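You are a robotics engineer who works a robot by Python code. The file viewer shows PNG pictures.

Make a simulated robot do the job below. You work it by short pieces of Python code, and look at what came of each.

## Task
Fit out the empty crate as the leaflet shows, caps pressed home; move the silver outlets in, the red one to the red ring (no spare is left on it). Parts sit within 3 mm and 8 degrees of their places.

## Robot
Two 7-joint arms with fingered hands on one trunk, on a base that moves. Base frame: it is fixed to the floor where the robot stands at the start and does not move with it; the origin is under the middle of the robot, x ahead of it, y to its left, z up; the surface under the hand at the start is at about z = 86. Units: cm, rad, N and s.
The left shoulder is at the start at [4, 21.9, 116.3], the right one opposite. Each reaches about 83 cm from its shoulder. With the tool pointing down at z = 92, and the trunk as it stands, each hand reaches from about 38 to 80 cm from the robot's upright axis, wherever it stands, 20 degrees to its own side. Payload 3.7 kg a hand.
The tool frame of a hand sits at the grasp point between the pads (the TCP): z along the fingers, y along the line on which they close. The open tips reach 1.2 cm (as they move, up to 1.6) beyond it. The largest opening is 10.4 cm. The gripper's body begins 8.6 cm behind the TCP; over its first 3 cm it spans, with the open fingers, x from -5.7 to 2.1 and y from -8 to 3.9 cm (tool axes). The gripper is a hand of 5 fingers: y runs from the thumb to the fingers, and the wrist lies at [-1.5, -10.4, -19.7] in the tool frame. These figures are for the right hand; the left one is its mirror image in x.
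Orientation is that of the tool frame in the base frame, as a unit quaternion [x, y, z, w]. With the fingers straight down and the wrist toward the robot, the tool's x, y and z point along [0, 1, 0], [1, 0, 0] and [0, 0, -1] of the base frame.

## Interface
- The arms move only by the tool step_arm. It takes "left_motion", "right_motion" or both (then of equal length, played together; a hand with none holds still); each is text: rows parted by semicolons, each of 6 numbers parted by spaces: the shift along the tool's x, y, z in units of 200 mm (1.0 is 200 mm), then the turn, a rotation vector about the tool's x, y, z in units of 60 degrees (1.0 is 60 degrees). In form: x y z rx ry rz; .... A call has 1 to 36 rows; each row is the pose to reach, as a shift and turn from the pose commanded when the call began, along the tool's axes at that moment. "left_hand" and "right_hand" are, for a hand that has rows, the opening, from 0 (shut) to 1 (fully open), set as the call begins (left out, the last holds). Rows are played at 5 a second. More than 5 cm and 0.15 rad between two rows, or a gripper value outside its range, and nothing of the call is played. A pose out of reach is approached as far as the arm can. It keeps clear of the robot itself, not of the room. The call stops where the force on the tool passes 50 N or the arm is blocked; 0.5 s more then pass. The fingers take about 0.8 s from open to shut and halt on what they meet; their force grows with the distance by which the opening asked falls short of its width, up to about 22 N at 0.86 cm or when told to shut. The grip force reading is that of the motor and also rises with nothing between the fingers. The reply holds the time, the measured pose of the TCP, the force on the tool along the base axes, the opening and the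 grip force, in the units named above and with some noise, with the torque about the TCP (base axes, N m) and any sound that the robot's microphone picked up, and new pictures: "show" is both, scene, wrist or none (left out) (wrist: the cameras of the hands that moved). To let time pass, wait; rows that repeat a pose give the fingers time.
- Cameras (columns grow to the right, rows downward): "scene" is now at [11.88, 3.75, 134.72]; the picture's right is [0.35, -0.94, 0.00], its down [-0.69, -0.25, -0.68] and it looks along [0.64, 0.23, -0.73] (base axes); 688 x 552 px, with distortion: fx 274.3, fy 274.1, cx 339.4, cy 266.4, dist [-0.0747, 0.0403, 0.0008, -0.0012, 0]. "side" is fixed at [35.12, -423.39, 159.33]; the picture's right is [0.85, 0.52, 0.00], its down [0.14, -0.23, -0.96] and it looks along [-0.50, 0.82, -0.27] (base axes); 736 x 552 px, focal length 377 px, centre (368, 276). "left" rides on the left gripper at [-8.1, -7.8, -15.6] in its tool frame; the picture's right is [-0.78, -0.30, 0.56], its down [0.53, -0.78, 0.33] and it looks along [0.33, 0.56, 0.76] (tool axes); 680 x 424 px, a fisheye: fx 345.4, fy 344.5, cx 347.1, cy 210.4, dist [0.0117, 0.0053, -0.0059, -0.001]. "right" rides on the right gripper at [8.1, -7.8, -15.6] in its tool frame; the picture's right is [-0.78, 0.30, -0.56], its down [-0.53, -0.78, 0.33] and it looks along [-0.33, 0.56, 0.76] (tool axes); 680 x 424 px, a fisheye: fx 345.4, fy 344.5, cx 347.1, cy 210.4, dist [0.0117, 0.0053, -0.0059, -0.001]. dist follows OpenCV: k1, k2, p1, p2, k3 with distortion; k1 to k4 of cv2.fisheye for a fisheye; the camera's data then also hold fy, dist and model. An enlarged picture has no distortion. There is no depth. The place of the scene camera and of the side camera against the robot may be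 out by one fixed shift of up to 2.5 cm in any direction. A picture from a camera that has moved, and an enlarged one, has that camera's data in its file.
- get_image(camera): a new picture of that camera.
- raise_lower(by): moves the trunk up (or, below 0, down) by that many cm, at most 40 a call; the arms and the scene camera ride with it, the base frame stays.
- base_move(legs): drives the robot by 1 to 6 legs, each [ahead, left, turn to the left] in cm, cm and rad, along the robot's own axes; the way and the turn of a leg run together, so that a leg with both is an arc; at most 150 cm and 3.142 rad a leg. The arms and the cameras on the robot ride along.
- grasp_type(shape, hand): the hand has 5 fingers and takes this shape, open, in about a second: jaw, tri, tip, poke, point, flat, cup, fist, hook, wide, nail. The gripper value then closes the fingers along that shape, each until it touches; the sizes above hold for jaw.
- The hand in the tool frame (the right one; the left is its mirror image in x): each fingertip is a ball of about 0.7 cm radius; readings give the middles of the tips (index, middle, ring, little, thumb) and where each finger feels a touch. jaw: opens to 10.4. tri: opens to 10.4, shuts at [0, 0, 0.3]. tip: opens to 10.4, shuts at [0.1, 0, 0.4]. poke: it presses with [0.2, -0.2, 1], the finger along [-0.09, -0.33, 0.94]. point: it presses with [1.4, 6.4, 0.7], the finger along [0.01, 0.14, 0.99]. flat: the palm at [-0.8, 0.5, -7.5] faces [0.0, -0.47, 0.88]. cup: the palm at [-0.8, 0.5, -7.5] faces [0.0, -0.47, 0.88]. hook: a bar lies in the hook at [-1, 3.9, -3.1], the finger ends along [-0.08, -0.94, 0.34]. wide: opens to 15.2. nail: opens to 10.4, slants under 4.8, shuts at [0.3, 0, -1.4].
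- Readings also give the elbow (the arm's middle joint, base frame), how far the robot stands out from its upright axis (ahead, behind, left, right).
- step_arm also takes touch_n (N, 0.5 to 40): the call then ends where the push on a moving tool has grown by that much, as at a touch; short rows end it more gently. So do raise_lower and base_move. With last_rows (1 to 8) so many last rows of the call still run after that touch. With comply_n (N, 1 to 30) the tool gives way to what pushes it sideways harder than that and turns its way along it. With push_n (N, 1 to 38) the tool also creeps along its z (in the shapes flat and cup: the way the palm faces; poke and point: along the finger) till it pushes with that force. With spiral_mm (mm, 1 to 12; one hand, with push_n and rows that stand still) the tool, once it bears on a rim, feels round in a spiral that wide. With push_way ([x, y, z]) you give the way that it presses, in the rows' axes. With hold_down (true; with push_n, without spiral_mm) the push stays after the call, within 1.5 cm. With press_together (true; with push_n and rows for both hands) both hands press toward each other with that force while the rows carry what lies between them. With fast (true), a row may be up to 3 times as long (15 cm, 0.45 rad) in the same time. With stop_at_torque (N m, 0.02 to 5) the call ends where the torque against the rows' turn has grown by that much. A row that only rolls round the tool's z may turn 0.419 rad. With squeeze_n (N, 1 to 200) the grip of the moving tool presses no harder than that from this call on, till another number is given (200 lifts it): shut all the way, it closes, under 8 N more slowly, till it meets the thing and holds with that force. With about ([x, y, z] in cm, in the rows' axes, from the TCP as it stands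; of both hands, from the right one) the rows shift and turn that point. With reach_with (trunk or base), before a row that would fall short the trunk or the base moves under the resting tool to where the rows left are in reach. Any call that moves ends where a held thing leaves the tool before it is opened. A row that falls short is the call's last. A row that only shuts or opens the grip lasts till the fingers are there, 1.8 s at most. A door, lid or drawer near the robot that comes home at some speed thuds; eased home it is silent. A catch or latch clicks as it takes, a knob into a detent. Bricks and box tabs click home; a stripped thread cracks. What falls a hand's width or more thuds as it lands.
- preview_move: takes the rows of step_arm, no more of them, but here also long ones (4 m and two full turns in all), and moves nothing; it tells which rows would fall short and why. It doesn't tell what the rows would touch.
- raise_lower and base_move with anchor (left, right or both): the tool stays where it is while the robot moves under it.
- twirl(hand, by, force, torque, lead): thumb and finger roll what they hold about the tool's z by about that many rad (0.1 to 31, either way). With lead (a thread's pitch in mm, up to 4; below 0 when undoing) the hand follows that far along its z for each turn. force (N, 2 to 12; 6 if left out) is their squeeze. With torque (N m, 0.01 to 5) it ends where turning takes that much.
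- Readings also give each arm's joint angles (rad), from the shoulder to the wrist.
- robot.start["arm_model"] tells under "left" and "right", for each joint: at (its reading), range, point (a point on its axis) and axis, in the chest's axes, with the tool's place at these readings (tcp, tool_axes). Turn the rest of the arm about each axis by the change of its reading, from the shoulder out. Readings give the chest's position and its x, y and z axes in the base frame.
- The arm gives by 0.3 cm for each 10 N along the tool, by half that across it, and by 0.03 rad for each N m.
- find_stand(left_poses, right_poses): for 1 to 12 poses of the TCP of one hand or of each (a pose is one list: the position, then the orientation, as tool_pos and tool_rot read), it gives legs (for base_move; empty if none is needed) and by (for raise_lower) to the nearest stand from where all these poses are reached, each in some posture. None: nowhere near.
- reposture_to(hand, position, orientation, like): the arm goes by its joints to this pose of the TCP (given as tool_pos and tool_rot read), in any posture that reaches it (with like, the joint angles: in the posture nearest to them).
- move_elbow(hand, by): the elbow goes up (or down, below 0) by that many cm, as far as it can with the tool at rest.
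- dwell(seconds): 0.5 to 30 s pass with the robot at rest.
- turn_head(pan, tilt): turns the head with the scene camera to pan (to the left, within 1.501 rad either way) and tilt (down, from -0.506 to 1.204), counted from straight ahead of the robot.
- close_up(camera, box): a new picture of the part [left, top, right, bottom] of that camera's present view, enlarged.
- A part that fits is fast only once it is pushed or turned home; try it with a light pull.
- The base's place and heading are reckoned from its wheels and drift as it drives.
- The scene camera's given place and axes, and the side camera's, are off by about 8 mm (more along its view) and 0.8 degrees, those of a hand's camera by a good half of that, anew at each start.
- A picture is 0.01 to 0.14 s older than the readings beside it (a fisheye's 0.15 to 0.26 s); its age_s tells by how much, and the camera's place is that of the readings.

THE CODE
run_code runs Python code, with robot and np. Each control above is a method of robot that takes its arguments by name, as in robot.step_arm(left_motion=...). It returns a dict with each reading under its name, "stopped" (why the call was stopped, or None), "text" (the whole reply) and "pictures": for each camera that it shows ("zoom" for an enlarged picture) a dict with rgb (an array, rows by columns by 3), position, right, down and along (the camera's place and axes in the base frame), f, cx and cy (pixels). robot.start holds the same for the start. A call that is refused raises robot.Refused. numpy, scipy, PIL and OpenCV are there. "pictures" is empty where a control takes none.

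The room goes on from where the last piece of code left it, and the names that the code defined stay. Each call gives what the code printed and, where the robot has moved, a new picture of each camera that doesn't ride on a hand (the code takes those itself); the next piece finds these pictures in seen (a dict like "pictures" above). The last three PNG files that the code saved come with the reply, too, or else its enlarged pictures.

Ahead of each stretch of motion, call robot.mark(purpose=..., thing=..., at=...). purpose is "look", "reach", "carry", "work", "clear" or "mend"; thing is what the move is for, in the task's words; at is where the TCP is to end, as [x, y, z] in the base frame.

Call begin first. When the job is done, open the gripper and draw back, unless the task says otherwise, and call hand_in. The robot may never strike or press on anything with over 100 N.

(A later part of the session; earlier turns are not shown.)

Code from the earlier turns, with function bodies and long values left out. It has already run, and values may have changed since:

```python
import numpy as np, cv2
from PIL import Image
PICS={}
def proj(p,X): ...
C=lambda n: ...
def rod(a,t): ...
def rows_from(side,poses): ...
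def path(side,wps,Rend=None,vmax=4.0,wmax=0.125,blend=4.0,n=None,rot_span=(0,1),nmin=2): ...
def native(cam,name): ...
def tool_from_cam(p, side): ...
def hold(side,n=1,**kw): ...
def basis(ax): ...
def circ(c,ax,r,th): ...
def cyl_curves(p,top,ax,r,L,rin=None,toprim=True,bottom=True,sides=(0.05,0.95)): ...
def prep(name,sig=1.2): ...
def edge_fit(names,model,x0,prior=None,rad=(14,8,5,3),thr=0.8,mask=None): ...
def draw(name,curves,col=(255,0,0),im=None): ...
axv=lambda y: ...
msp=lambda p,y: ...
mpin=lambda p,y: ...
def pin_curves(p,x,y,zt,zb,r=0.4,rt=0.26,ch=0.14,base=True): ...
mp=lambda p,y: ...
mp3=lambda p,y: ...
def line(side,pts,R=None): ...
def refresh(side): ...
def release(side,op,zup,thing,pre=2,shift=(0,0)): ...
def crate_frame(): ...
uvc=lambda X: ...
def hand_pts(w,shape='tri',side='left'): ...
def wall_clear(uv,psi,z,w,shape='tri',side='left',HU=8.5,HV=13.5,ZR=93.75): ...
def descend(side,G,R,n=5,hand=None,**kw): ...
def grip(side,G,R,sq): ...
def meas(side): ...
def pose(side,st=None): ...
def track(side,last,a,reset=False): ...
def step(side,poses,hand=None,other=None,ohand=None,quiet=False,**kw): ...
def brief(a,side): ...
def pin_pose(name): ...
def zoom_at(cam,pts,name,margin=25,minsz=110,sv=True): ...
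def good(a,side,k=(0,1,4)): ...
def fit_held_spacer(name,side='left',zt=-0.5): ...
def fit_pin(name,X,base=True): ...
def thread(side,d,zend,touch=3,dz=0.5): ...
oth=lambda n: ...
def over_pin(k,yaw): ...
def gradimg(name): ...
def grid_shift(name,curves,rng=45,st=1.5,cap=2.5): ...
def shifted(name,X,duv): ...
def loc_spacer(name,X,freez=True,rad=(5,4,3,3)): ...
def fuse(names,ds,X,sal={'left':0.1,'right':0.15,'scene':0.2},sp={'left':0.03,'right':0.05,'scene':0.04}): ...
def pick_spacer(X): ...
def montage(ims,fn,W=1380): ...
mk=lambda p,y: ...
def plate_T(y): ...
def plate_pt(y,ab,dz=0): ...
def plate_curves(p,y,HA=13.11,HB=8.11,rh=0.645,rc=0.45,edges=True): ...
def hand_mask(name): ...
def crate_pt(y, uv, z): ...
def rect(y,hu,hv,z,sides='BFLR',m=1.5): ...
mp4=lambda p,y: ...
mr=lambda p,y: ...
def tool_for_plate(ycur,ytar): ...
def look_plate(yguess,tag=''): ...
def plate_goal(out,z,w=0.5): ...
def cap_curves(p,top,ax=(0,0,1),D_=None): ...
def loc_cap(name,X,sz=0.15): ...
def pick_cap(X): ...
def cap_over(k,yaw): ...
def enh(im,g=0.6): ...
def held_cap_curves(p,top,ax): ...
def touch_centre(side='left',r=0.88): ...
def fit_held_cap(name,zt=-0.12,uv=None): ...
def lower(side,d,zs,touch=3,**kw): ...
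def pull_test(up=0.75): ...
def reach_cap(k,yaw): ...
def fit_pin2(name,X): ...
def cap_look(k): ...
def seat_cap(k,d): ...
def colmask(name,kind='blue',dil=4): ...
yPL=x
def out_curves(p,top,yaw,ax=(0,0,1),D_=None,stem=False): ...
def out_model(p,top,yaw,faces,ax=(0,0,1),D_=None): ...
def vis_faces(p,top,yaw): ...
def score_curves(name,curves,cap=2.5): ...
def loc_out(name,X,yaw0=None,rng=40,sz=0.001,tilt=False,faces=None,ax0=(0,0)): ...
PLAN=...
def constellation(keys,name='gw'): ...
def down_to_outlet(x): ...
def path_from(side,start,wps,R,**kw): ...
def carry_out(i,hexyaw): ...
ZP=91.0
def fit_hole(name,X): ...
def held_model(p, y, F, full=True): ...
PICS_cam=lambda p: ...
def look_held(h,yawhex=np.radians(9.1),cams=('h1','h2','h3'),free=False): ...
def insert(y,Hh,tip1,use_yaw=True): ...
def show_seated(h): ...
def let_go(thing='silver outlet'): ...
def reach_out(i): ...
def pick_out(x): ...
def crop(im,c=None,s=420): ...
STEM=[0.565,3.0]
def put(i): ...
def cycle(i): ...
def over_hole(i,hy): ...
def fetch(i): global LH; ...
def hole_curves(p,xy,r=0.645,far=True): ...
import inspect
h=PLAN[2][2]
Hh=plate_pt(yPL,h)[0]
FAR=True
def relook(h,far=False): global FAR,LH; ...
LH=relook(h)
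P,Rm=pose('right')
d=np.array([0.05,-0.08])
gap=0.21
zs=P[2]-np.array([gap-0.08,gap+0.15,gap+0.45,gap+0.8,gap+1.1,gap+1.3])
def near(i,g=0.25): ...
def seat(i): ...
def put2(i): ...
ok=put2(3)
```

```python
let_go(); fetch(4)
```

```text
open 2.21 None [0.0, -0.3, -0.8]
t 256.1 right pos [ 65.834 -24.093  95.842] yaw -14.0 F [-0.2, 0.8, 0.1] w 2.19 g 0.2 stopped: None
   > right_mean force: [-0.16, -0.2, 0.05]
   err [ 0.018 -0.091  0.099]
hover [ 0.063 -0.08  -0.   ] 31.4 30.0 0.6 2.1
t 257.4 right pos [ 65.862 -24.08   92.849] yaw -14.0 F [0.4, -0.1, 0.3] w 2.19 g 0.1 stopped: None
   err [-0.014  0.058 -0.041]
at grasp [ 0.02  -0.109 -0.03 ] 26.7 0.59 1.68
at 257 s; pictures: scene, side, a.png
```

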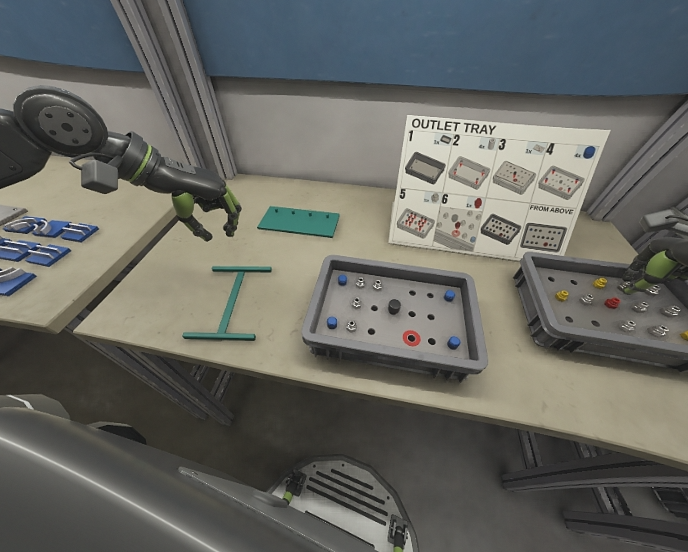

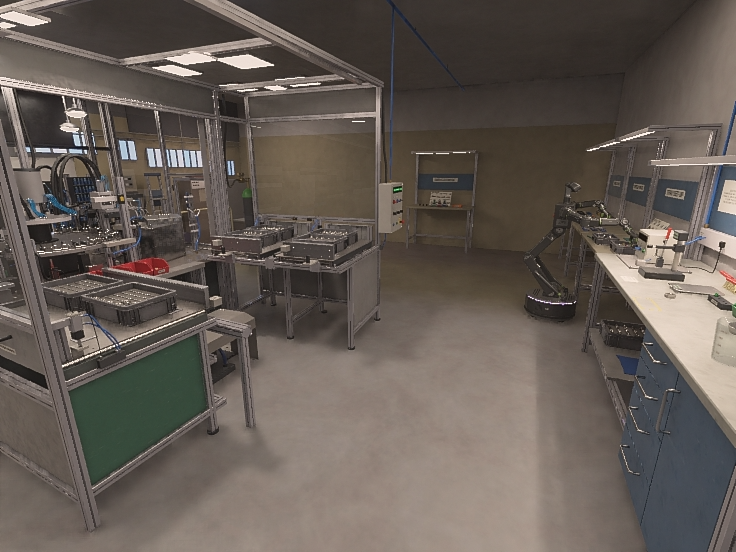

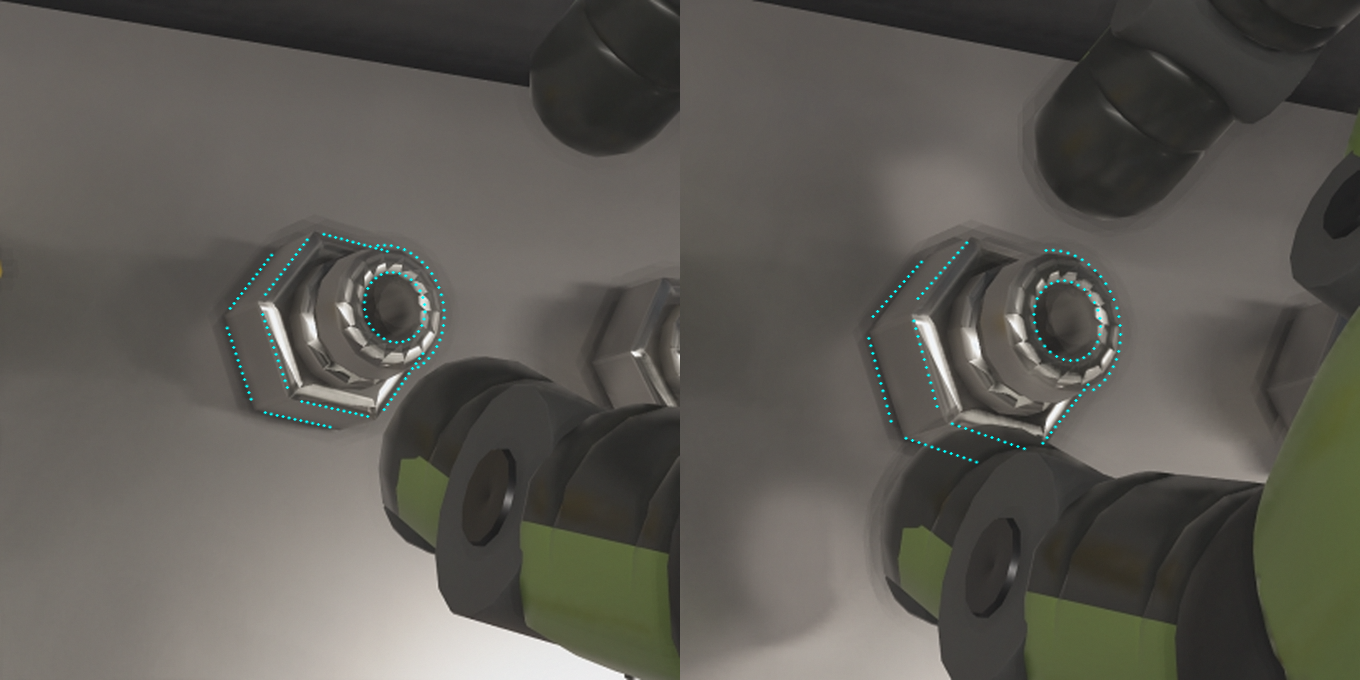

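```python
a=hold('right',1,hand=0,squeeze_n=6); print(good(a,'right',(0,4)))
LH=None
if good(a,'right',(0,4)):
    LH=over_hole(4,30.5)
    if LH: montage([crop(LH[2][n],s=500) for n in('h1','h2')],'a.png')
src=inspect.getsource(pick_out).replace('sc<1.8','sc<1.5'); exec(src)
```

```text
t 258.5 right pos [ 65.862 -24.08   92.849] yaw -14.0 F [-0.2, 0.4, -0.4] w 1.01 g 5.3 stopped: None
   > right_mean force: [-0.3, 0.4, 0.18]
   > right_touch: [[0.19, 0.74, 0.4], -, -, -, [0.09, -0.46, 0.26]]
True
t 264.5 right pos [44.144 22.753 95.271] yaw 27.6 F [0.3, -0.3, -0.5] w 0.93 g 6.5 stopped: None
   > right_mean force: [0.14, -0.09, -0.31]
   > right_touch: [[0.15, 0.71, 0.45], -, -, -, [0.1, -0.46, 0.29]]
   err [ 0.055  0.034 -0.075]
h1 hole [-0.07  0.09] 0.71; h2 hole [ 0.01 -0.06] 0.97; 
tip [ 0.283 -0.087  1.308] [0. 0.] top [ 0.257 -0.06   4.308]
fit tip [ 0.282 -0.088  1.318] yaw 8.1 tilt [-0.532  0.332] [0.565 3.   ] 0.74 4.69
at 264 s; pictures: scene, side, a.png
```

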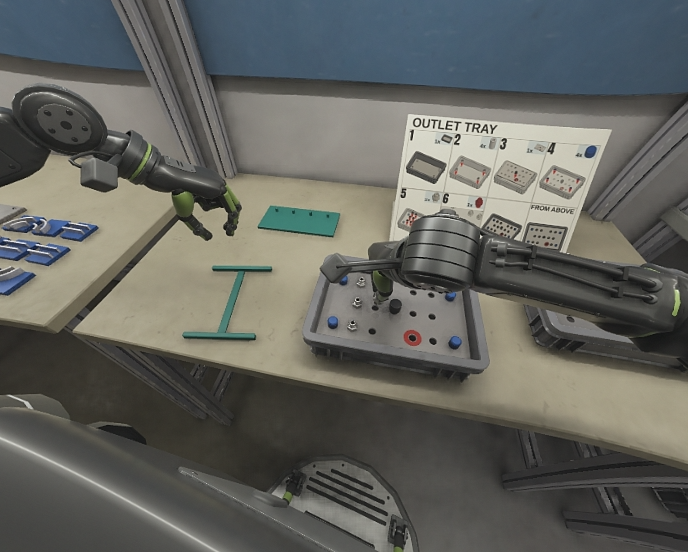

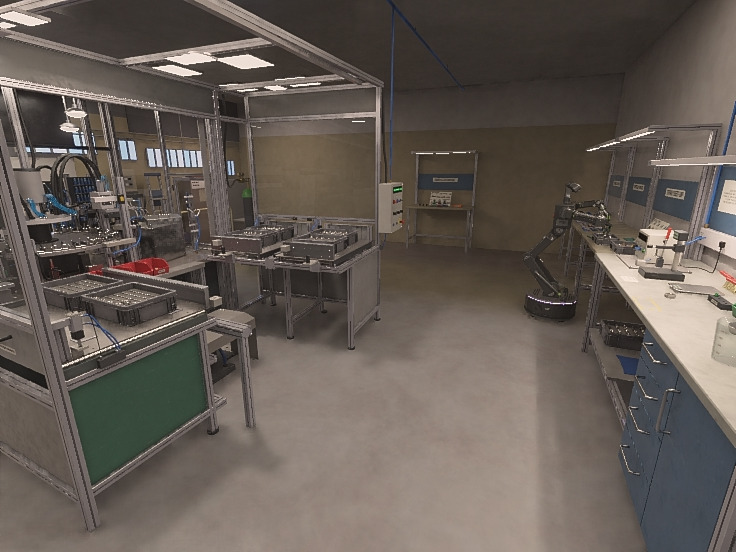

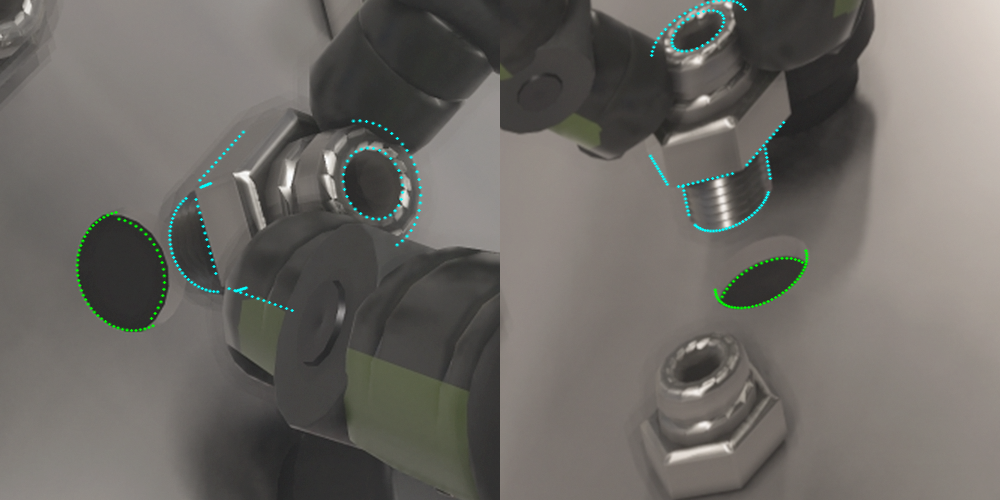

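```python
def put2(i):
    near(i); relook(PLAN[i][2])
    y,Hh,ims,tip1=LH
    if np.linalg.norm((y[:3]-Hh)[:2])>0.3 or np.linalg.norm(y[:3]-tip1)>0.15: print('ODD'); return False
    return seat(i)
def cycle(i):
    if put2(i):
        let_go('red outlet' if i==11 else 'silver outlet')
        if i+1<len(PLAN): fetch(i+1)
    else: print('NOT SEATED')
cycle(4)
```

```text
d [-0.282  0.088 -1.314] dyaw 0
t 265.4 right pos [43.857 22.831 94.202] yaw 27.7 F [0.3, 0.5, -0.7] w 1.03 g 5.5 stopped: None
   > right_touch: [[0.09, 0.79, 0.35], -, -, -, [-0.01, -0.42, 0.3]]
   err [-0.024 -0.048 -0.02 ]
h1 hole [-0.09  0.07] 0.90; h2 hole [-0.01 -0.04] 0.95; 
tip [-0.083  0.082 -0.019] [0.01 0.01] top [ 0.19  -0.011  2.981]
fit tip [-0.119  0.093 -0.034] yaw 16.4 tilt [ 5.998 -2.635] [0.565 3.   ] 0.56 2.86
d2 [ 0.107 -0.089  0.029]
t 266.9 right pos [43.948 22.764 92.954] yaw 27.7 F [-0.7, -0.5, -0.9] w 1.03 g 6.2 stopped: None
   > right_touch: [[0.0, 0.76, 0.43], -, -, -, [-0.02, -0.36, 0.32]]
   err [0.006 0.058 0.017]
seat z 93.03 measured 92.97
open 2.17 None [0.4, 0.2, -0.6]
t 273.4 right pos [ 55.317 -21.186  95.78 ] yaw 31.0 F [0.3, 0.0, 0.0] w 2.19 g 0.2 stopped: None
   > right_mean force: [-0.03, 0.1, -0.16]
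   err [-0.069  0.11  -0.154]
hover [-0.    -0.036 -0.   ] 55.2 55.8 0.88 2.89
t 274.6 right pos [ 55.32  -21.224  92.864] yaw 31.0 F [-0.2, -0.1, -0.1] w 2.19 g 0.0 stopped: None
   err [-0.053  0.005 -0.064]
at grasp [ 0.13  -0.089 -0.03 ] 55.8 0.55 2.24
t 275.7 right pos [ 55.32  -21.224  92.864] yaw 31.0 F [0.0, -0.7, -0.8] w 0.77 g 6.6 stopped: None
   > right_mean force: [-0.13, 0.0, 0.4]
   > right_touch: [[0.08, 0.61, 0.36], -, -, -, [-0.04, -0.72, 0.3]]
[0.13, 0.93, 0.34] [0.01, -1.29, 0.32]
t 280.9 right pos [39.19  21.975 95.284] yaw 47.3 F [0.6, 0.0, 0.0] w 0.62 g 6.3 stopped: None
   > right_mean force: [-0.17, -0.2, -0.4]
   > right_touch: [[0.08, 0.48, 0.39], -, -, -, [0.06, -0.7, 0.35]]
   err [-0.095  0.069  0.026]
h1 hole [-0.04 -0.13] 0.84; h2 hole [ 0.02 -0.04] 0.97; 
tip [-0.078  0.065  1.344] [0. 0.] top [-0.103  0.05   4.344]
fit tip [-0.072  0.049  1.327] yaw 12.1 tilt [-0.167  0.393] [0.565 3.   ] 0.74 5.13
at 281 s; pictures: scene, side, b.png, a.png
```

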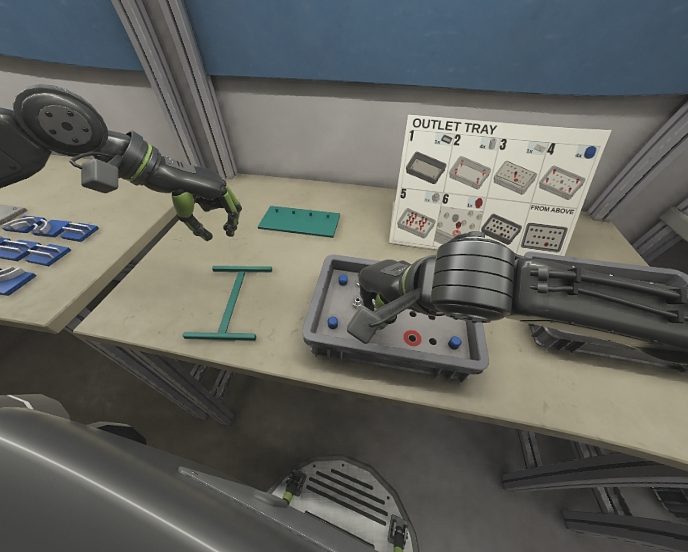

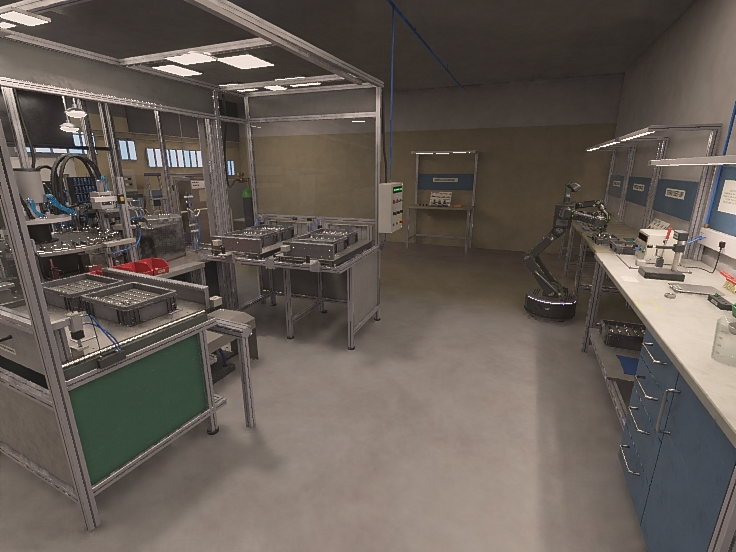

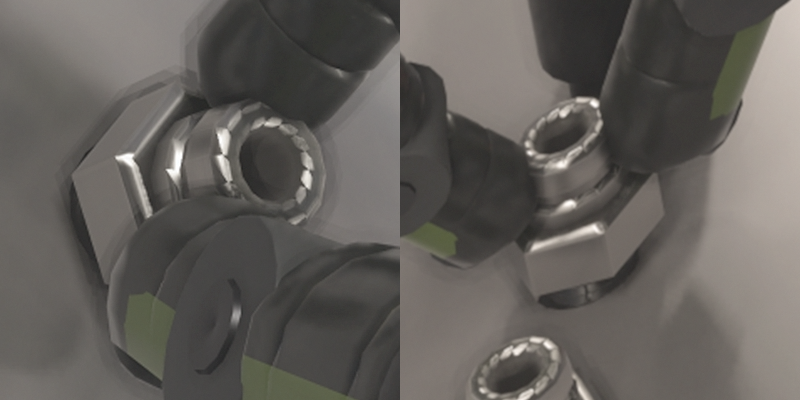

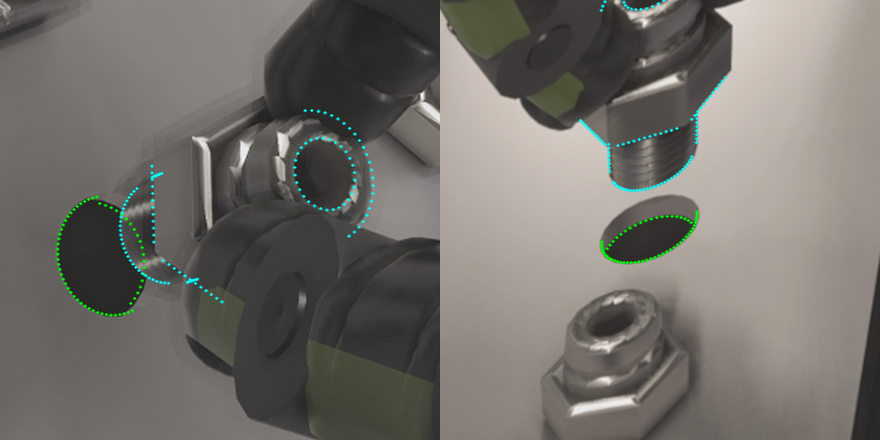

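```python
pts=[plate_pt(yPL,h_)[0]+[0,0,z] for h_ in [(3.5,0),(3.5,5),(7,0),(7,5)] for z in (0,1.8)]
zoom_at('left',pts,'k2',margin=15,minsz=60,sv=False)
zoom_at('right',pts,'k1',margin=25,minsz=60,sv=False)
montage([enh(PICS['k1']['rgb'],.8),enh(PICS['k2']['rgb'],.8)],'b.png')
```

```text
at 281 s; pictures: b.png
```

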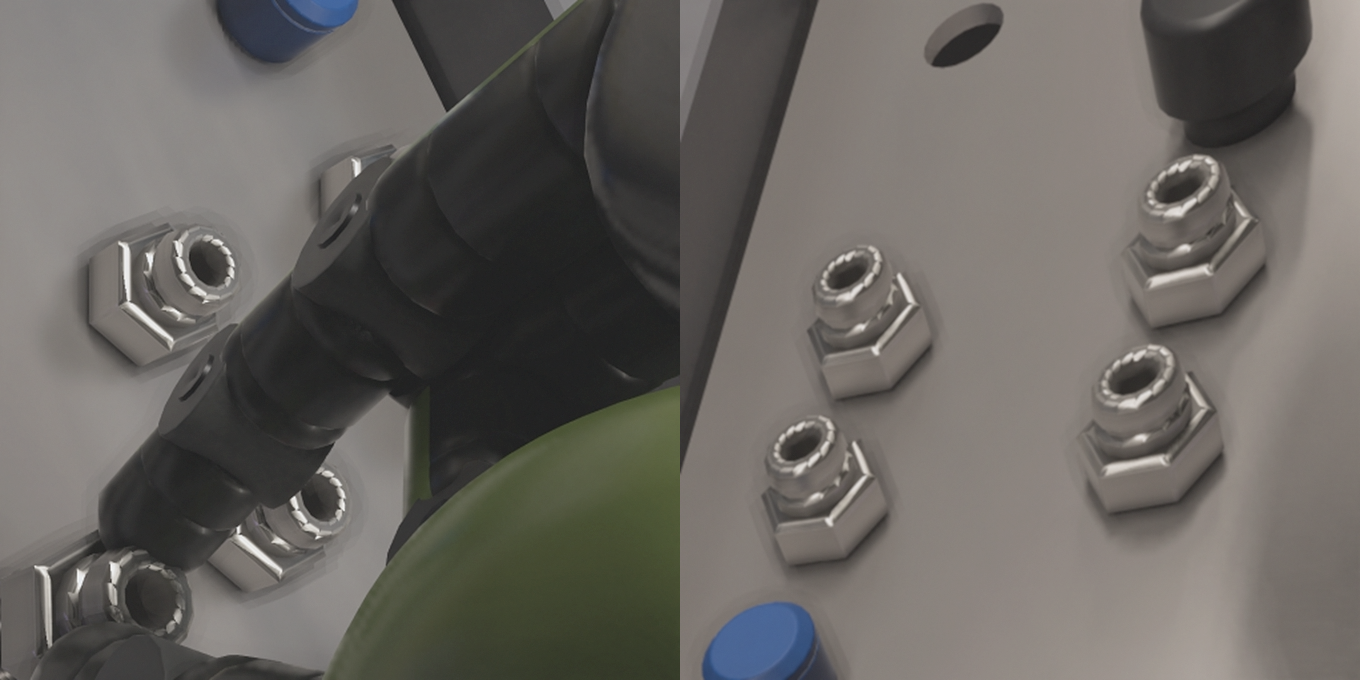

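```python
def near(i,g=0.27):
    global YP
    y,Hh,ims,tip1=LH
    P,Rm=pose('right'); tip=(2*y[:3]+tip1)/3; d=Hh-tip; dyaw=np.clip(((9.1-np.degrees(y[3])+30)%60-30),-10,10)
    if abs(dyaw)<3.5: dyaw=0
    dyaw*=0.75
    R=rod([0,0,1],np.radians(dyaw))@Rm; gap=-d[2]-g; print('d',d,'dyaw',dyaw)
    ps=[(np.array([P[0]+d[0],P[1]+d[1],P[2]-gap*u]),R) for u in (0.35,0.8,1,1)]
    YP=y.copy(); YP[:3]=Hh+[0,0,g]; YP[3]+=np.radians(dyaw)
    return step('right',ps)
def relook2(h,cams=('h1','h2')):
    global FAR,LH
    Hh=plate_pt(yPL,h)[0]; Hh[2]=ZP; P,Rm=pose('right'); pts=[Hh,P,P-[0,0,2.9]]
    zoom_at('right',pts,'h1',margin=35,sv=False); zoom_at('left',pts,'h2',margin=20,minsz=70,sv=False)
    ims={}; log=''; FAR=False
    try:
        for n in cams:
            X,q_,cv_=fit_hole(n,Hh); ims[n]=draw(n,cv_,(0,255,0),enh(PICS[n]['rgb'],.8))
            q=dict(PICS[n]); q['position']=q['position']-(X-Hh); PICS[n+'s']=q; log+='%s hole %s %.2f; '%(n,np.round((X-Hh)[:2],2),q_)
    finally: FAR=True
    print(log)
    F={n+'s':vis_faces(C(n),YP[:3],YP[3]) for n in cams}
    key={tuple(np.round(C(n+'s')['position'],3)):n+'s' for n in cams}
    m=lambda p,y: held_model(p,y,F[key[tuple(np.round(p['position'],3))]])
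    res=[]
    for dx in(-0.15,0,0.15):
        for dy in(-0.15,0,0.15):
            y0=YP.copy(); y0[:2]+=[dx,dy]
            y,q_=edge_fit([n+'s' for n in cams],m,y0,rad=(7,4,3),prior=lambda y:np.r_[(y[2]-YP[2])/0.1,(y[3]-YP[3])/0.03,(y[4:6]-YP[4:6])/0.01,(y[6]-STEM[0])/0.001,(y[7]-STEM[1])/0.001])
            res.append((sum(score_curves(n+'s',m(C(n+'s'),y),cap=4) for n in cams),q_,y))
    res.sort(key=lambda r:-r[0]); sc,q_,y=res[0]
    print('fit2 tip',y[:3]-Hh,'yaw %.1f'%np.degrees(y[3]),'tilt',np.degrees(y[4:6]),round(q_,2),round(sc,2),[np.round(r[2][:3]-Hh,2).tolist()+[round(r[0],1)] for r in res[1:4]])
    for n in cams: ims[n]=draw(n+'s',m(C(n+'s'),y),(0,255,255),ims[n])
    LH=(y,Hh,ims,y[:3].copy()); montage([crop(ims[n],s=440) for n in cams],'c.png'); return sc
def put2(i):
    near(i); sc=relook2(PLAN[i][2])
    y,Hh,ims,tip1=LH
    if np.linalg.norm((y[:3]-Hh)[:2])>0.3 or abs(y[2]-YP[2])>0.17 or sc<3.3: print('ODD'); return False
    return seat(i)
cycle(5)
```

```text
d [ 0.074 -0.054 -1.333] dyaw 0.0
t 281.8 right pos [39.258 21.947 94.227] yaw 47.3 F [0.6, 0.4, -0.1] w 0.62 g 6.0 stopped: None
   > right_touch: [[0.09, 0.54, 0.42], -, -, -, [0.12, -0.7, 0.31]]
   err [-0.052  0.216  0.05 ]
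h1 hole [-0.23  0.04] 0.97; h2 hole [ 0.02 -0.02] 0.95; 
fit2 tip [ 0.125 -0.142  0.372] yaw 11.4 tilt [-0.296  0.432] 0.54 3.32 [[0.04, 0.01, 0.31, np.float64(1.8)], [-0.3, -0.08, 0.33, np.float64(1.7)], [0.03, -0.18, 0.28, np.float64(1.7)]]
d2 [-0.125  0.142 -0.372]
t 283.8 right pos [39.241 22.073 92.75 ] yaw 47.1 F [0.3, 0.6, 1.4] w 0.62 g 6.4 stopped: stopped in row 6 (right hand): the force on the tool changed by as much as was asked; the commanded pose now lies on the row's line, as far along as the tool got
   > right_touch: [[0.13, 0.49, 0.41], -, -, -, [0.07, -0.71, 0.34]]
   > stopped in row 6 (right hand): the force on the tool changed by as much as was asked; the commanded pose now lies on the row's line, as far along as the tool got
   err [0.089 0.004 0.175]
seat z 92.66 measured 92.75
open 2.06 None [0.3, 0.6, 0.8]
t 289.9 right pos [ 59.53  -15.957  95.744] yaw 0.0 F [-0.4, -0.7, 0.0] w 2.06 g 0.0 stopped: None
   > right_mean force: [-0.18, -0.19, -0.02]
   err [ 0.106  0.013 -0.101]
hover [ 0.005  0.091 -0.   ] 28.9 29.4 0.78 2.43
t 291.3 right pos [ 59.514 -15.921  92.849] yaw -0.0 F [0.9, -0.4, -0.2] w 2.06 g 0.1 stopped: None
   err [ 0.103 -0.05  -0.046]
at grasp [-0.082 -0.066 -0.03 ] 29.3 0.67 1.97
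t 291.7 right pos [ 59.489 -16.032  92.843] yaw 0.0 F [-0.5, 0.6, -0.3] w 2.06 g 0.1 stopped: None
   err [ 0.004  0.124 -0.026]
t 293.0 right pos [ 59.489 -16.032  92.843] yaw 0.0 F [0.1, 1.1, -0.3] w 0.72 g 5.8 stopped: None
   > right_mean force: [0.26, 0.2, 0.42]
   > right_touch: [[0.01, 0.63, 0.49], -, -, -, [-0.02, -0.7, 0.27]]
[0.12, 0.94, 0.33] [0.0, -1.19, 0.29]
t 297.2 right pos [50.152 16.69  95.325] yaw 42.8 F [0.0, -0.7, 0.2] w 0.7 g 6.0 stopped: None
   > right_mean force: [0.5, -0.08, -0.08]
   > right_touch: [[-0.04, 0.66, 0.55], -, -, -, [0.0, -0.72, 0.31]]
   err [-0.173  0.234  0.059]
h1 hole [-0.03 -0.07] 0.85; h2 hole [-0.01  0.02] 1.00; 
tip [ 0.032 -0.06   1.367] [0.12 0.12] top [0.017 0.022 4.367]
fit tip [ 0.05  -0.046  1.177] yaw 9.5 tilt [1.979 0.734] [0.565 3.   ] 0.76 2.05
at 297 s; pictures: scene, side, c.png, b.png, a.png
```

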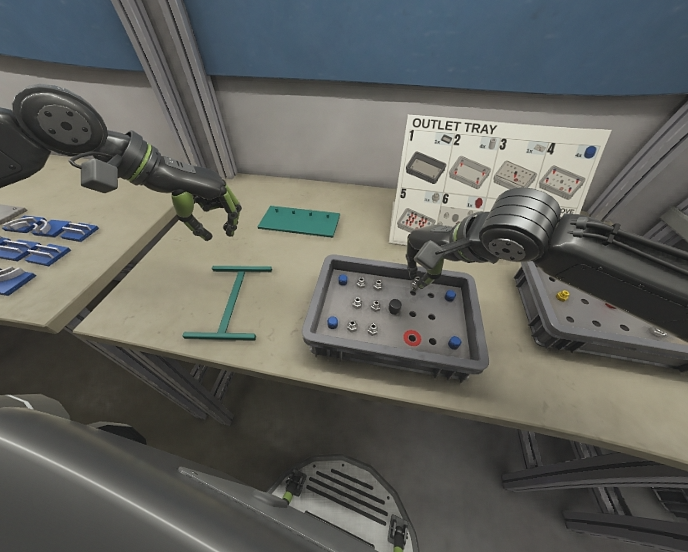

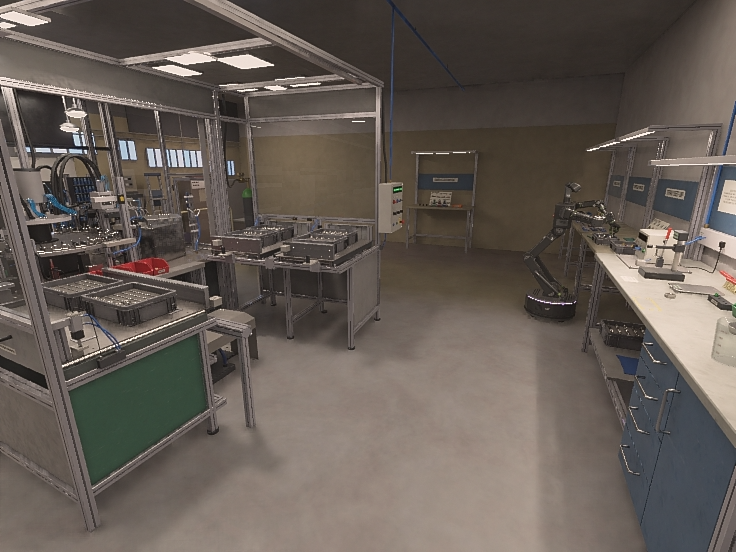

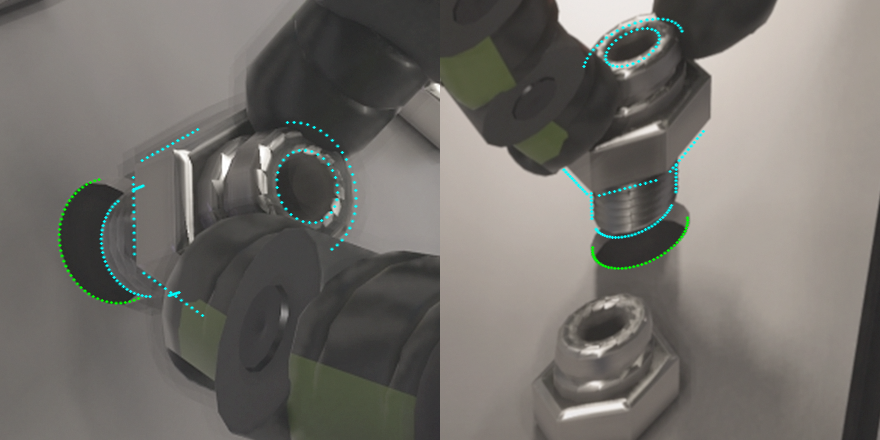

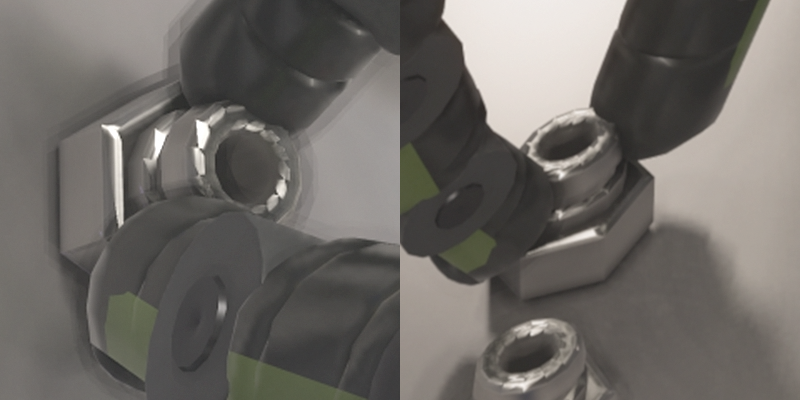

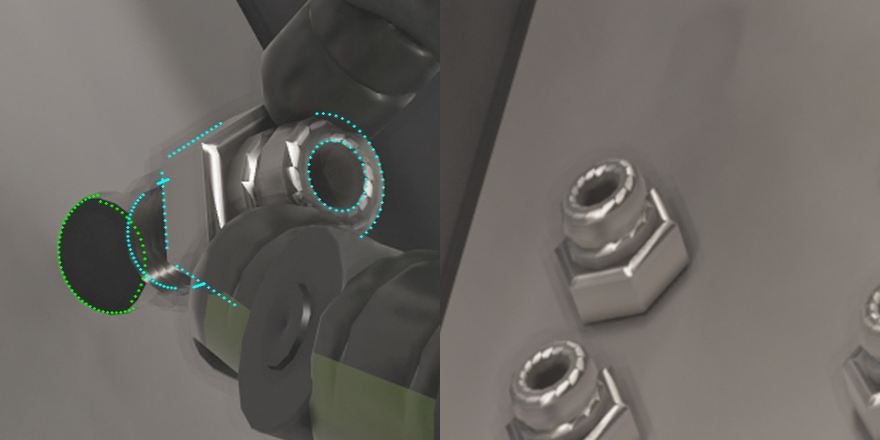

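```python
native('left','ln'); pin_pose('ln')
hs=[(-3.5,5),(-3.5,0),(-7,5),(-7,0),(-7,-5),(-3.5,-5)]
for h_ in hs:
    X=plate_pt(yPL,h_)[0]; print(h_,np.round(proj(C('ln'),np.array([X,X+[0,0,4.4]])),0).tolist())
Image.fromarray(PICS['ln']['rgb']).save('a.png')
Image.fromarray(LH[2]['h2']).save('b.png')
h=PLAN[6][2]; Hh=plate_pt(yPL,h)[0]; P,Rm=pose('right'); pts=[Hh,P,P-[0,0,2.9]]
zoom_at('scene',pts,'h3',margin=12,minsz=60,sv=False); Image.fromarray(enh(PICS['h3']['rgb'],.8)).save('c.png')
print(pose('left'))
```

```text
(-3.5, 5) [[465.0, 1.0], [453.0, -25.0]]
(-3.5, 0) [[503.0, -4.0], [493.0, -32.0]]
(-7, 5) [[468.0, -15.0], [456.0, -41.0]]
(-7, 0) [[504.0, -20.0], [494.0, -47.0]]
(-7, -5) [[542.0, -23.0], [534.0, -52.0]]
(-3.5, -5) [[543.0, -7.0], [535.0, -37.0]]
(array([ 41.943,  51.995, 102.851]), array([[ 0.641,  0.767, -0.001],
       [ 0.767, -0.641, -0.004],
       [-0.004,  0.002, -1.   ]]))
at 297 s; pictures: a.png, b.png, c.png
```

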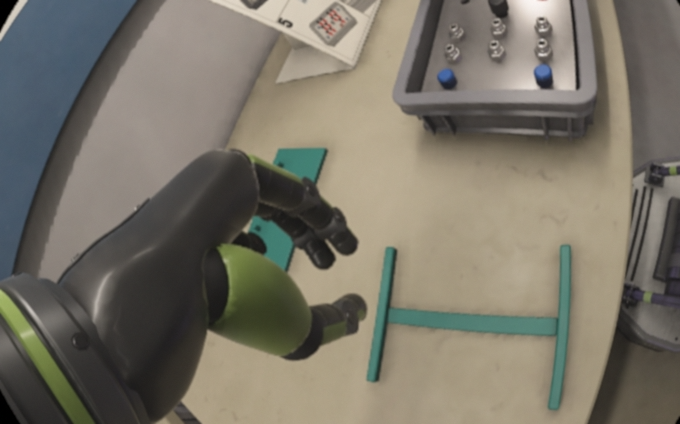

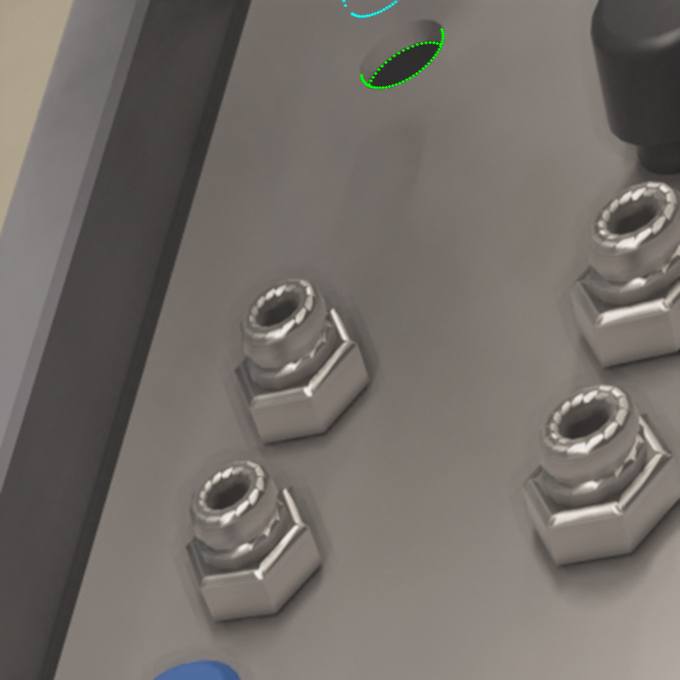

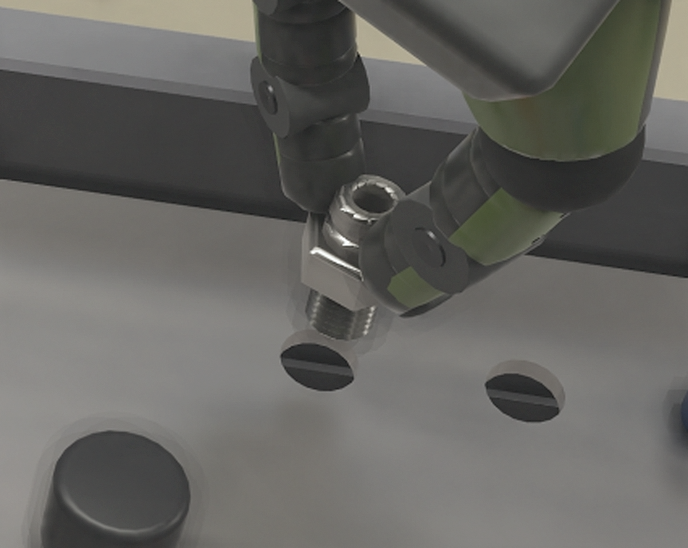

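```python
PL_,RL_=pose('left'); cam=C('ln'); cpos=PL_+RL_@np.array([-8.1,-7.8,-15.6])
Rr=rod(np.array(cam['right'])/np.linalg.norm(cam['right']),np.radians(11)); RLn=Rr@RL_
cn=cpos+[2.0,-6.5,0.5]; PLn=cn-RLn@np.array([-8.1,-7.8,-15.6]); print(cpos,cn,PLn)
q=dict(cam); q['position']=np.array(cam['position'])+(cn-cpos)
for k_ in('right','down','along'): q[k_]=Rr@np.array(cam[k_])
for h_ in hs:
    X=plate_pt(yPL,h_)[0]; print(h_,np.round(proj(q,np.array([X,X+[0,0,4.4]])),0).tolist())
ps=path('left',[PLn],RLn,vmax=3.0); ps+=[ps[-1]]*2
print(len(ps),robot.preview_move(left_motion=rows_from('left',ps))['text'])
```

```text
[ 30.781  50.844 118.468] [ 32.781  44.344 118.968] [ 45.089  42.139 104.358]
(-3.5, 5) [[465.0, 103.0], [451.0, 76.0]]
(-3.5, 0) [[505.0, 97.0], [494.0, 68.0]]
(-7, 5) [[467.0, 83.0], [454.0, 57.0]]
(-7, 0) [[505.0, 77.0], [495.0, 49.0]]
(-7, -5) [[546.0, 72.0], [538.0, 42.0]]
(-3.5, -5) [[547.0, 92.0], [540.0, 62.0]]
7 every row is in reach
left fingertips at the last pose, as now bent (base frame): [[45.7, 40.2, 104.2], [47.0, 41.4, 104.1], [46.0, 45.2, 109.5], [46.7, 46.1, 110.1], [43.8, 43.4, 103.7]]
at 297 s; pictures: scene, side
```

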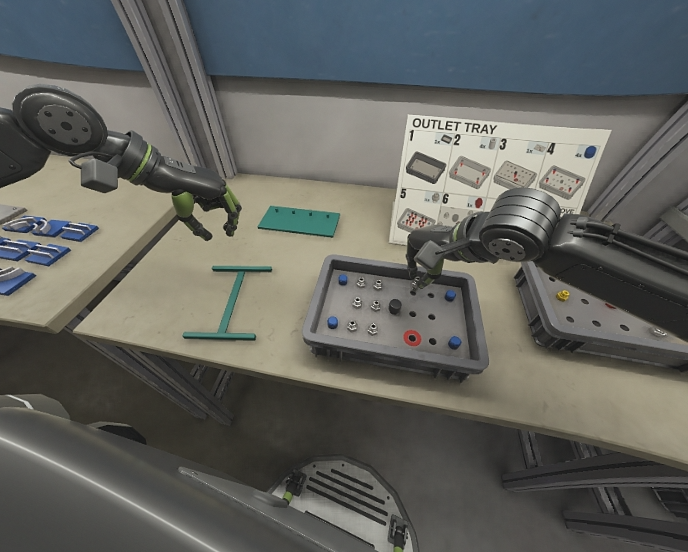

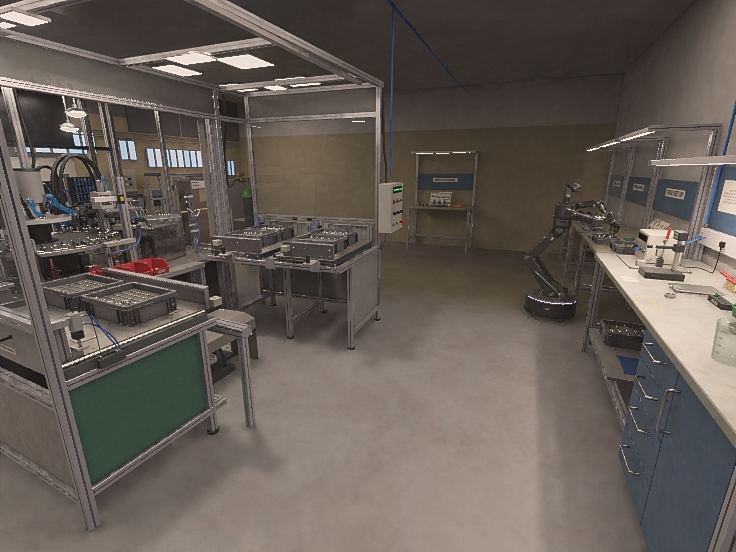

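```python
Rr=rod(np.array(cam['right'])/np.linalg.norm(cam['right']),np.radians(8)); RLn=Rr@RL_
cn=np.array([30.8,43.6,121.0]); PLn=cn-RLn@np.array([-8.1,-7.8,-15.6]); print(PLn)
q=dict(cam); q['position']=np.array(cam['position'])+(cn-cpos)
for k_ in('right','down','along'): q[k_]=Rr@np.array(cam[k_])
uvs=np.array([proj(q,np.array([plate_pt(yPL,h_)[0]+[0,0,4.4]]))[0] for h_ in hs]); print(uvs.round())
ps=path('left',[PLn],RLn,vmax=3.0); ps+=[ps[-1]]*2
t=robot.preview_move(left_motion=rows_from('left',ps))['text']; print(t)
if t.startswith('every') and uvs[:,1].min()>25:
    robot.mark(purpose='look',thing='silver outlet',at=[float(x) for x in PLn])
    a=step('left',ps)
    LH=relook(PLAN[6][2],far=True)
```

```text
[ 42.839  42.308 106.06 ]
[[442.  76.]
 [483.  70.]
 [445.  57.]
 [484.  50.]
 [526.  44.]
 [527.  65.]]
every row is in reach
left fingertips at the last pose, as now bent (base frame): [[43.5, 40.4, 105.8], [44.7, 41.7, 105.7], [43.8, 45.2, 111.3], [44.4, 46.1, 111.9], [41.5, 43.5, 105.5]]
t 299.5 left pos [ 42.813  42.344 106.033] yaw -44.0 F [-0.4, 0.7, -0.5] w 2.2 g 0.0 stopped: None
   > left_mean force: [0.06, -0.08, 0.23]
   err [-0.078  0.109 -0.081]
h1 hole [-0.04 -0.06] 0.83; h2 hole [-0.05 -0.15] 0.95; 
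tip [-0.207 -0.012  1.486] [0.02 0.02] top [-0.138  0.032  4.486]
fit tip [-0.198 -0.034  1.479] yaw 5.3 tilt [1.313 1.06 ] [0.569 3.   ] 0.73 4.54
at 300 s; pictures: scene, side, a.png
```

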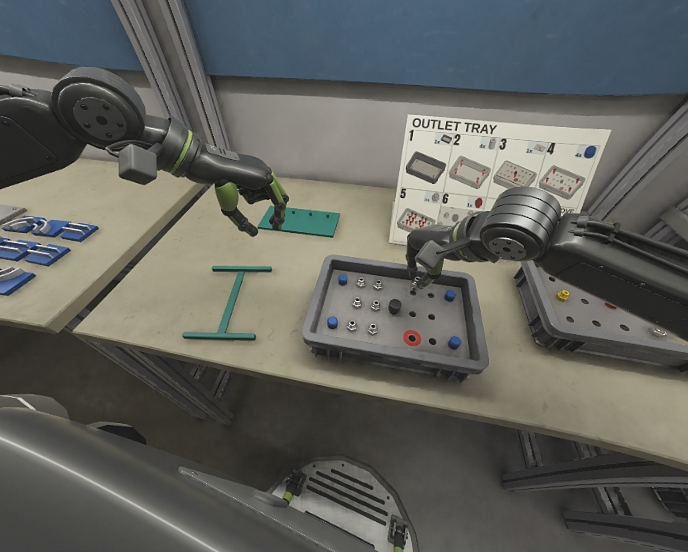

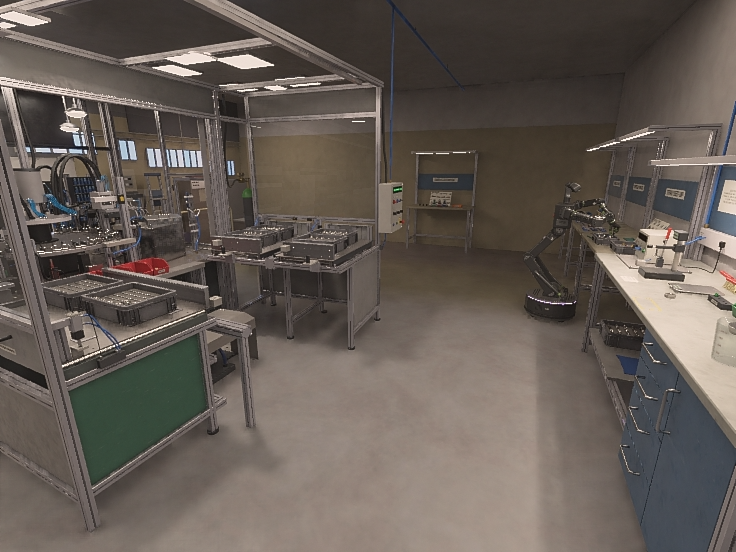

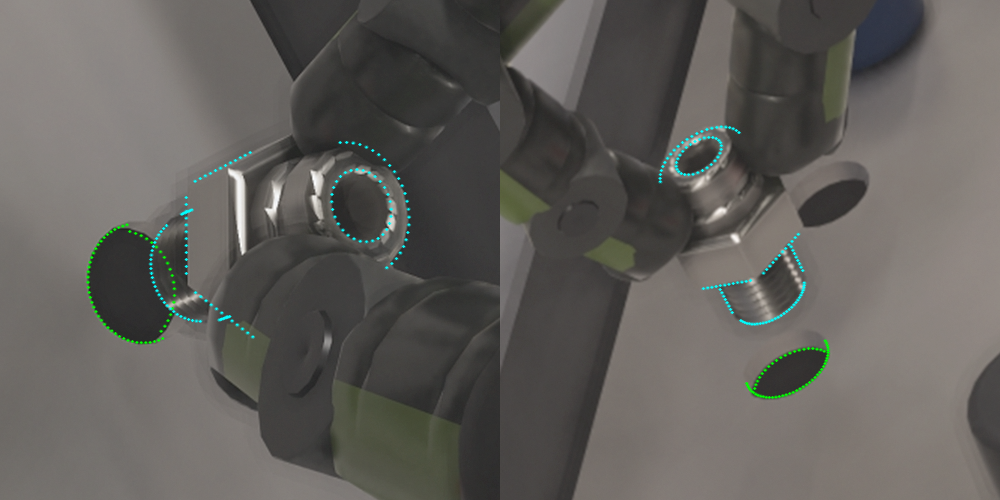

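```python
s1=inspect.getsource(near).replace('abs(dyaw)<3.5','abs(dyaw)<5')
s2=inspect.getsource(relook2).replace("(y[2]-YP[2])/0.1","(y[2]-YP[2])/0.3").replace("for dy in(-0.15,0,0.15):","for dy,dz in[(a_,b_) for a_ in(-0.15,0,0.15) for b_ in(-0.1,0.1)]:").replace("y0[:2]+=[dx,dy]","y0[:3]+=[dx,dy,dz]").replace("[round(r[0],1)]","[float(round(r[0],1))]")
exec(s1); exec(s2)
def put2(i):
    robot.mark(purpose='carry',thing='red outlet' if i==11 else 'silver outlet',at=[float(LH[1][0]),float(LH[1][1]),92.7])
    near(i); sc=relook2(PLAN[i][2])
    y,Hh,ims,tip1=LH
    if np.linalg.norm((y[:3]-Hh)[:2])>0.3 or abs(y[2]-YP[2])>0.22 or sc<3.3: print('ODD'); return False
    return seat(i)
cycle(6)
```

```text
d [ 0.201  0.026 -1.482] dyaw 0.0
t 301.2 right pos [50.324 16.704 94.115] yaw 42.9 F [-0.3, -0.5, 0.5] w 0.51 g 6.3 stopped: None
   > right_touch: [[0.04, 0.5, 0.56], -, -, -, [-0.01, -0.74, 0.38]]
   err [-0.172 -0.074  0.013]
h1 hole [-0.09 -0.04] 0.95; h2 hole [-0.09 -0.01] 0.93; 
fit2 tip [ 0.106 -0.024  0.21 ] yaw 5.7 tilt [0.945 0.265] 0.76 4.73 [[0.1, -0.03, 0.21, 4.4], [0.15, -0.12, 0.14, 4.0], [0.12, -0.02, 0.22, 3.4]]
d2 [-0.106  0.024 -0.21 ]
t 302.8 right pos [50.222 16.733 92.653] yaw 42.9 F [-0.1, 0.7, 0.9] w 0.51 g 5.8 stopped: None
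   > right_touch: [[0.0, 0.53, 0.43], -, -, -, [0.0, -0.69, 0.34]]
   err [-0.083  0.066  0.196]
seat z 92.71 measured 92.82
open 2.06 None [0.1, -0.5, 0.3]
t 309.1 right pos [ 66.57  -28.496  95.797] yaw -14.0 F [0.3, 0.1, -0.3] w 2.07 g 0.1 stopped: None
   > right_mean force: [0.08, 0.25, -0.08]
   err [ 0.107 -0.212  0.02 ]
hover [ 0.049  0.045 -0.   ] 38.6 39.0 0.81 2.39
t 310.6 right pos [ 66.593 -28.458  92.851] yaw -14.0 F [0.1, -0.1, 0.4] w 2.07 g 0.1 stopped: None
   err [ 0.032 -0.143 -0.116]
at grasp [-0.113  0.019 -0.03 ] 35.2 0.68 1.88
t 311.1 right pos [ 66.611 -28.645  92.851] yaw -14.0 F [-0.2, -1.0, 0.6] w 2.07 g 0.1 stopped: None
   err [ 0.026 -0.047  0.006]
t 312.4 right pos [ 66.611 -28.645  92.851] yaw -14.0 F [-0.1, -1.1, 0.4] w 0.56 g 6.1 stopped: None
   > right_mean force: [-0.14, -0.2, 0.32]
   > right_touch: [[0.12, 0.62, 0.49], -, -, -, [-0.03, -0.59, 0.38]]
[0.15, 1.08, 0.37] [0.01, -1.19, 0.31]
t 318.0 right pos [45.249 15.828 95.301] yaw 22.9 F [0.2, 0.5, -0.4] w 0.43 g 5.9 stopped: None
   > right_mean force: [0.01, 0.04, -0.18]
   > right_touch: [[0.13, 0.6, 0.5], -, -, -, [0.13, -0.65, 0.4]]
   err [ 0.064 -0.009 -0.031]
h1 hole [-0.1 -0. ] 0.80; h2 hole [-0.1  -0.05] 0.90; 
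tip [0.046 0.04  1.232] [0. 0.] top [0.114 0.091 4.232]
fit tip [0.046 0.014 1.217] yaw 17.3 tilt [1.566 1.343] [0.566 3.   ] 0.85 4.7
at 318 s; pictures: scene, side, c.png, b.png, a.png
```

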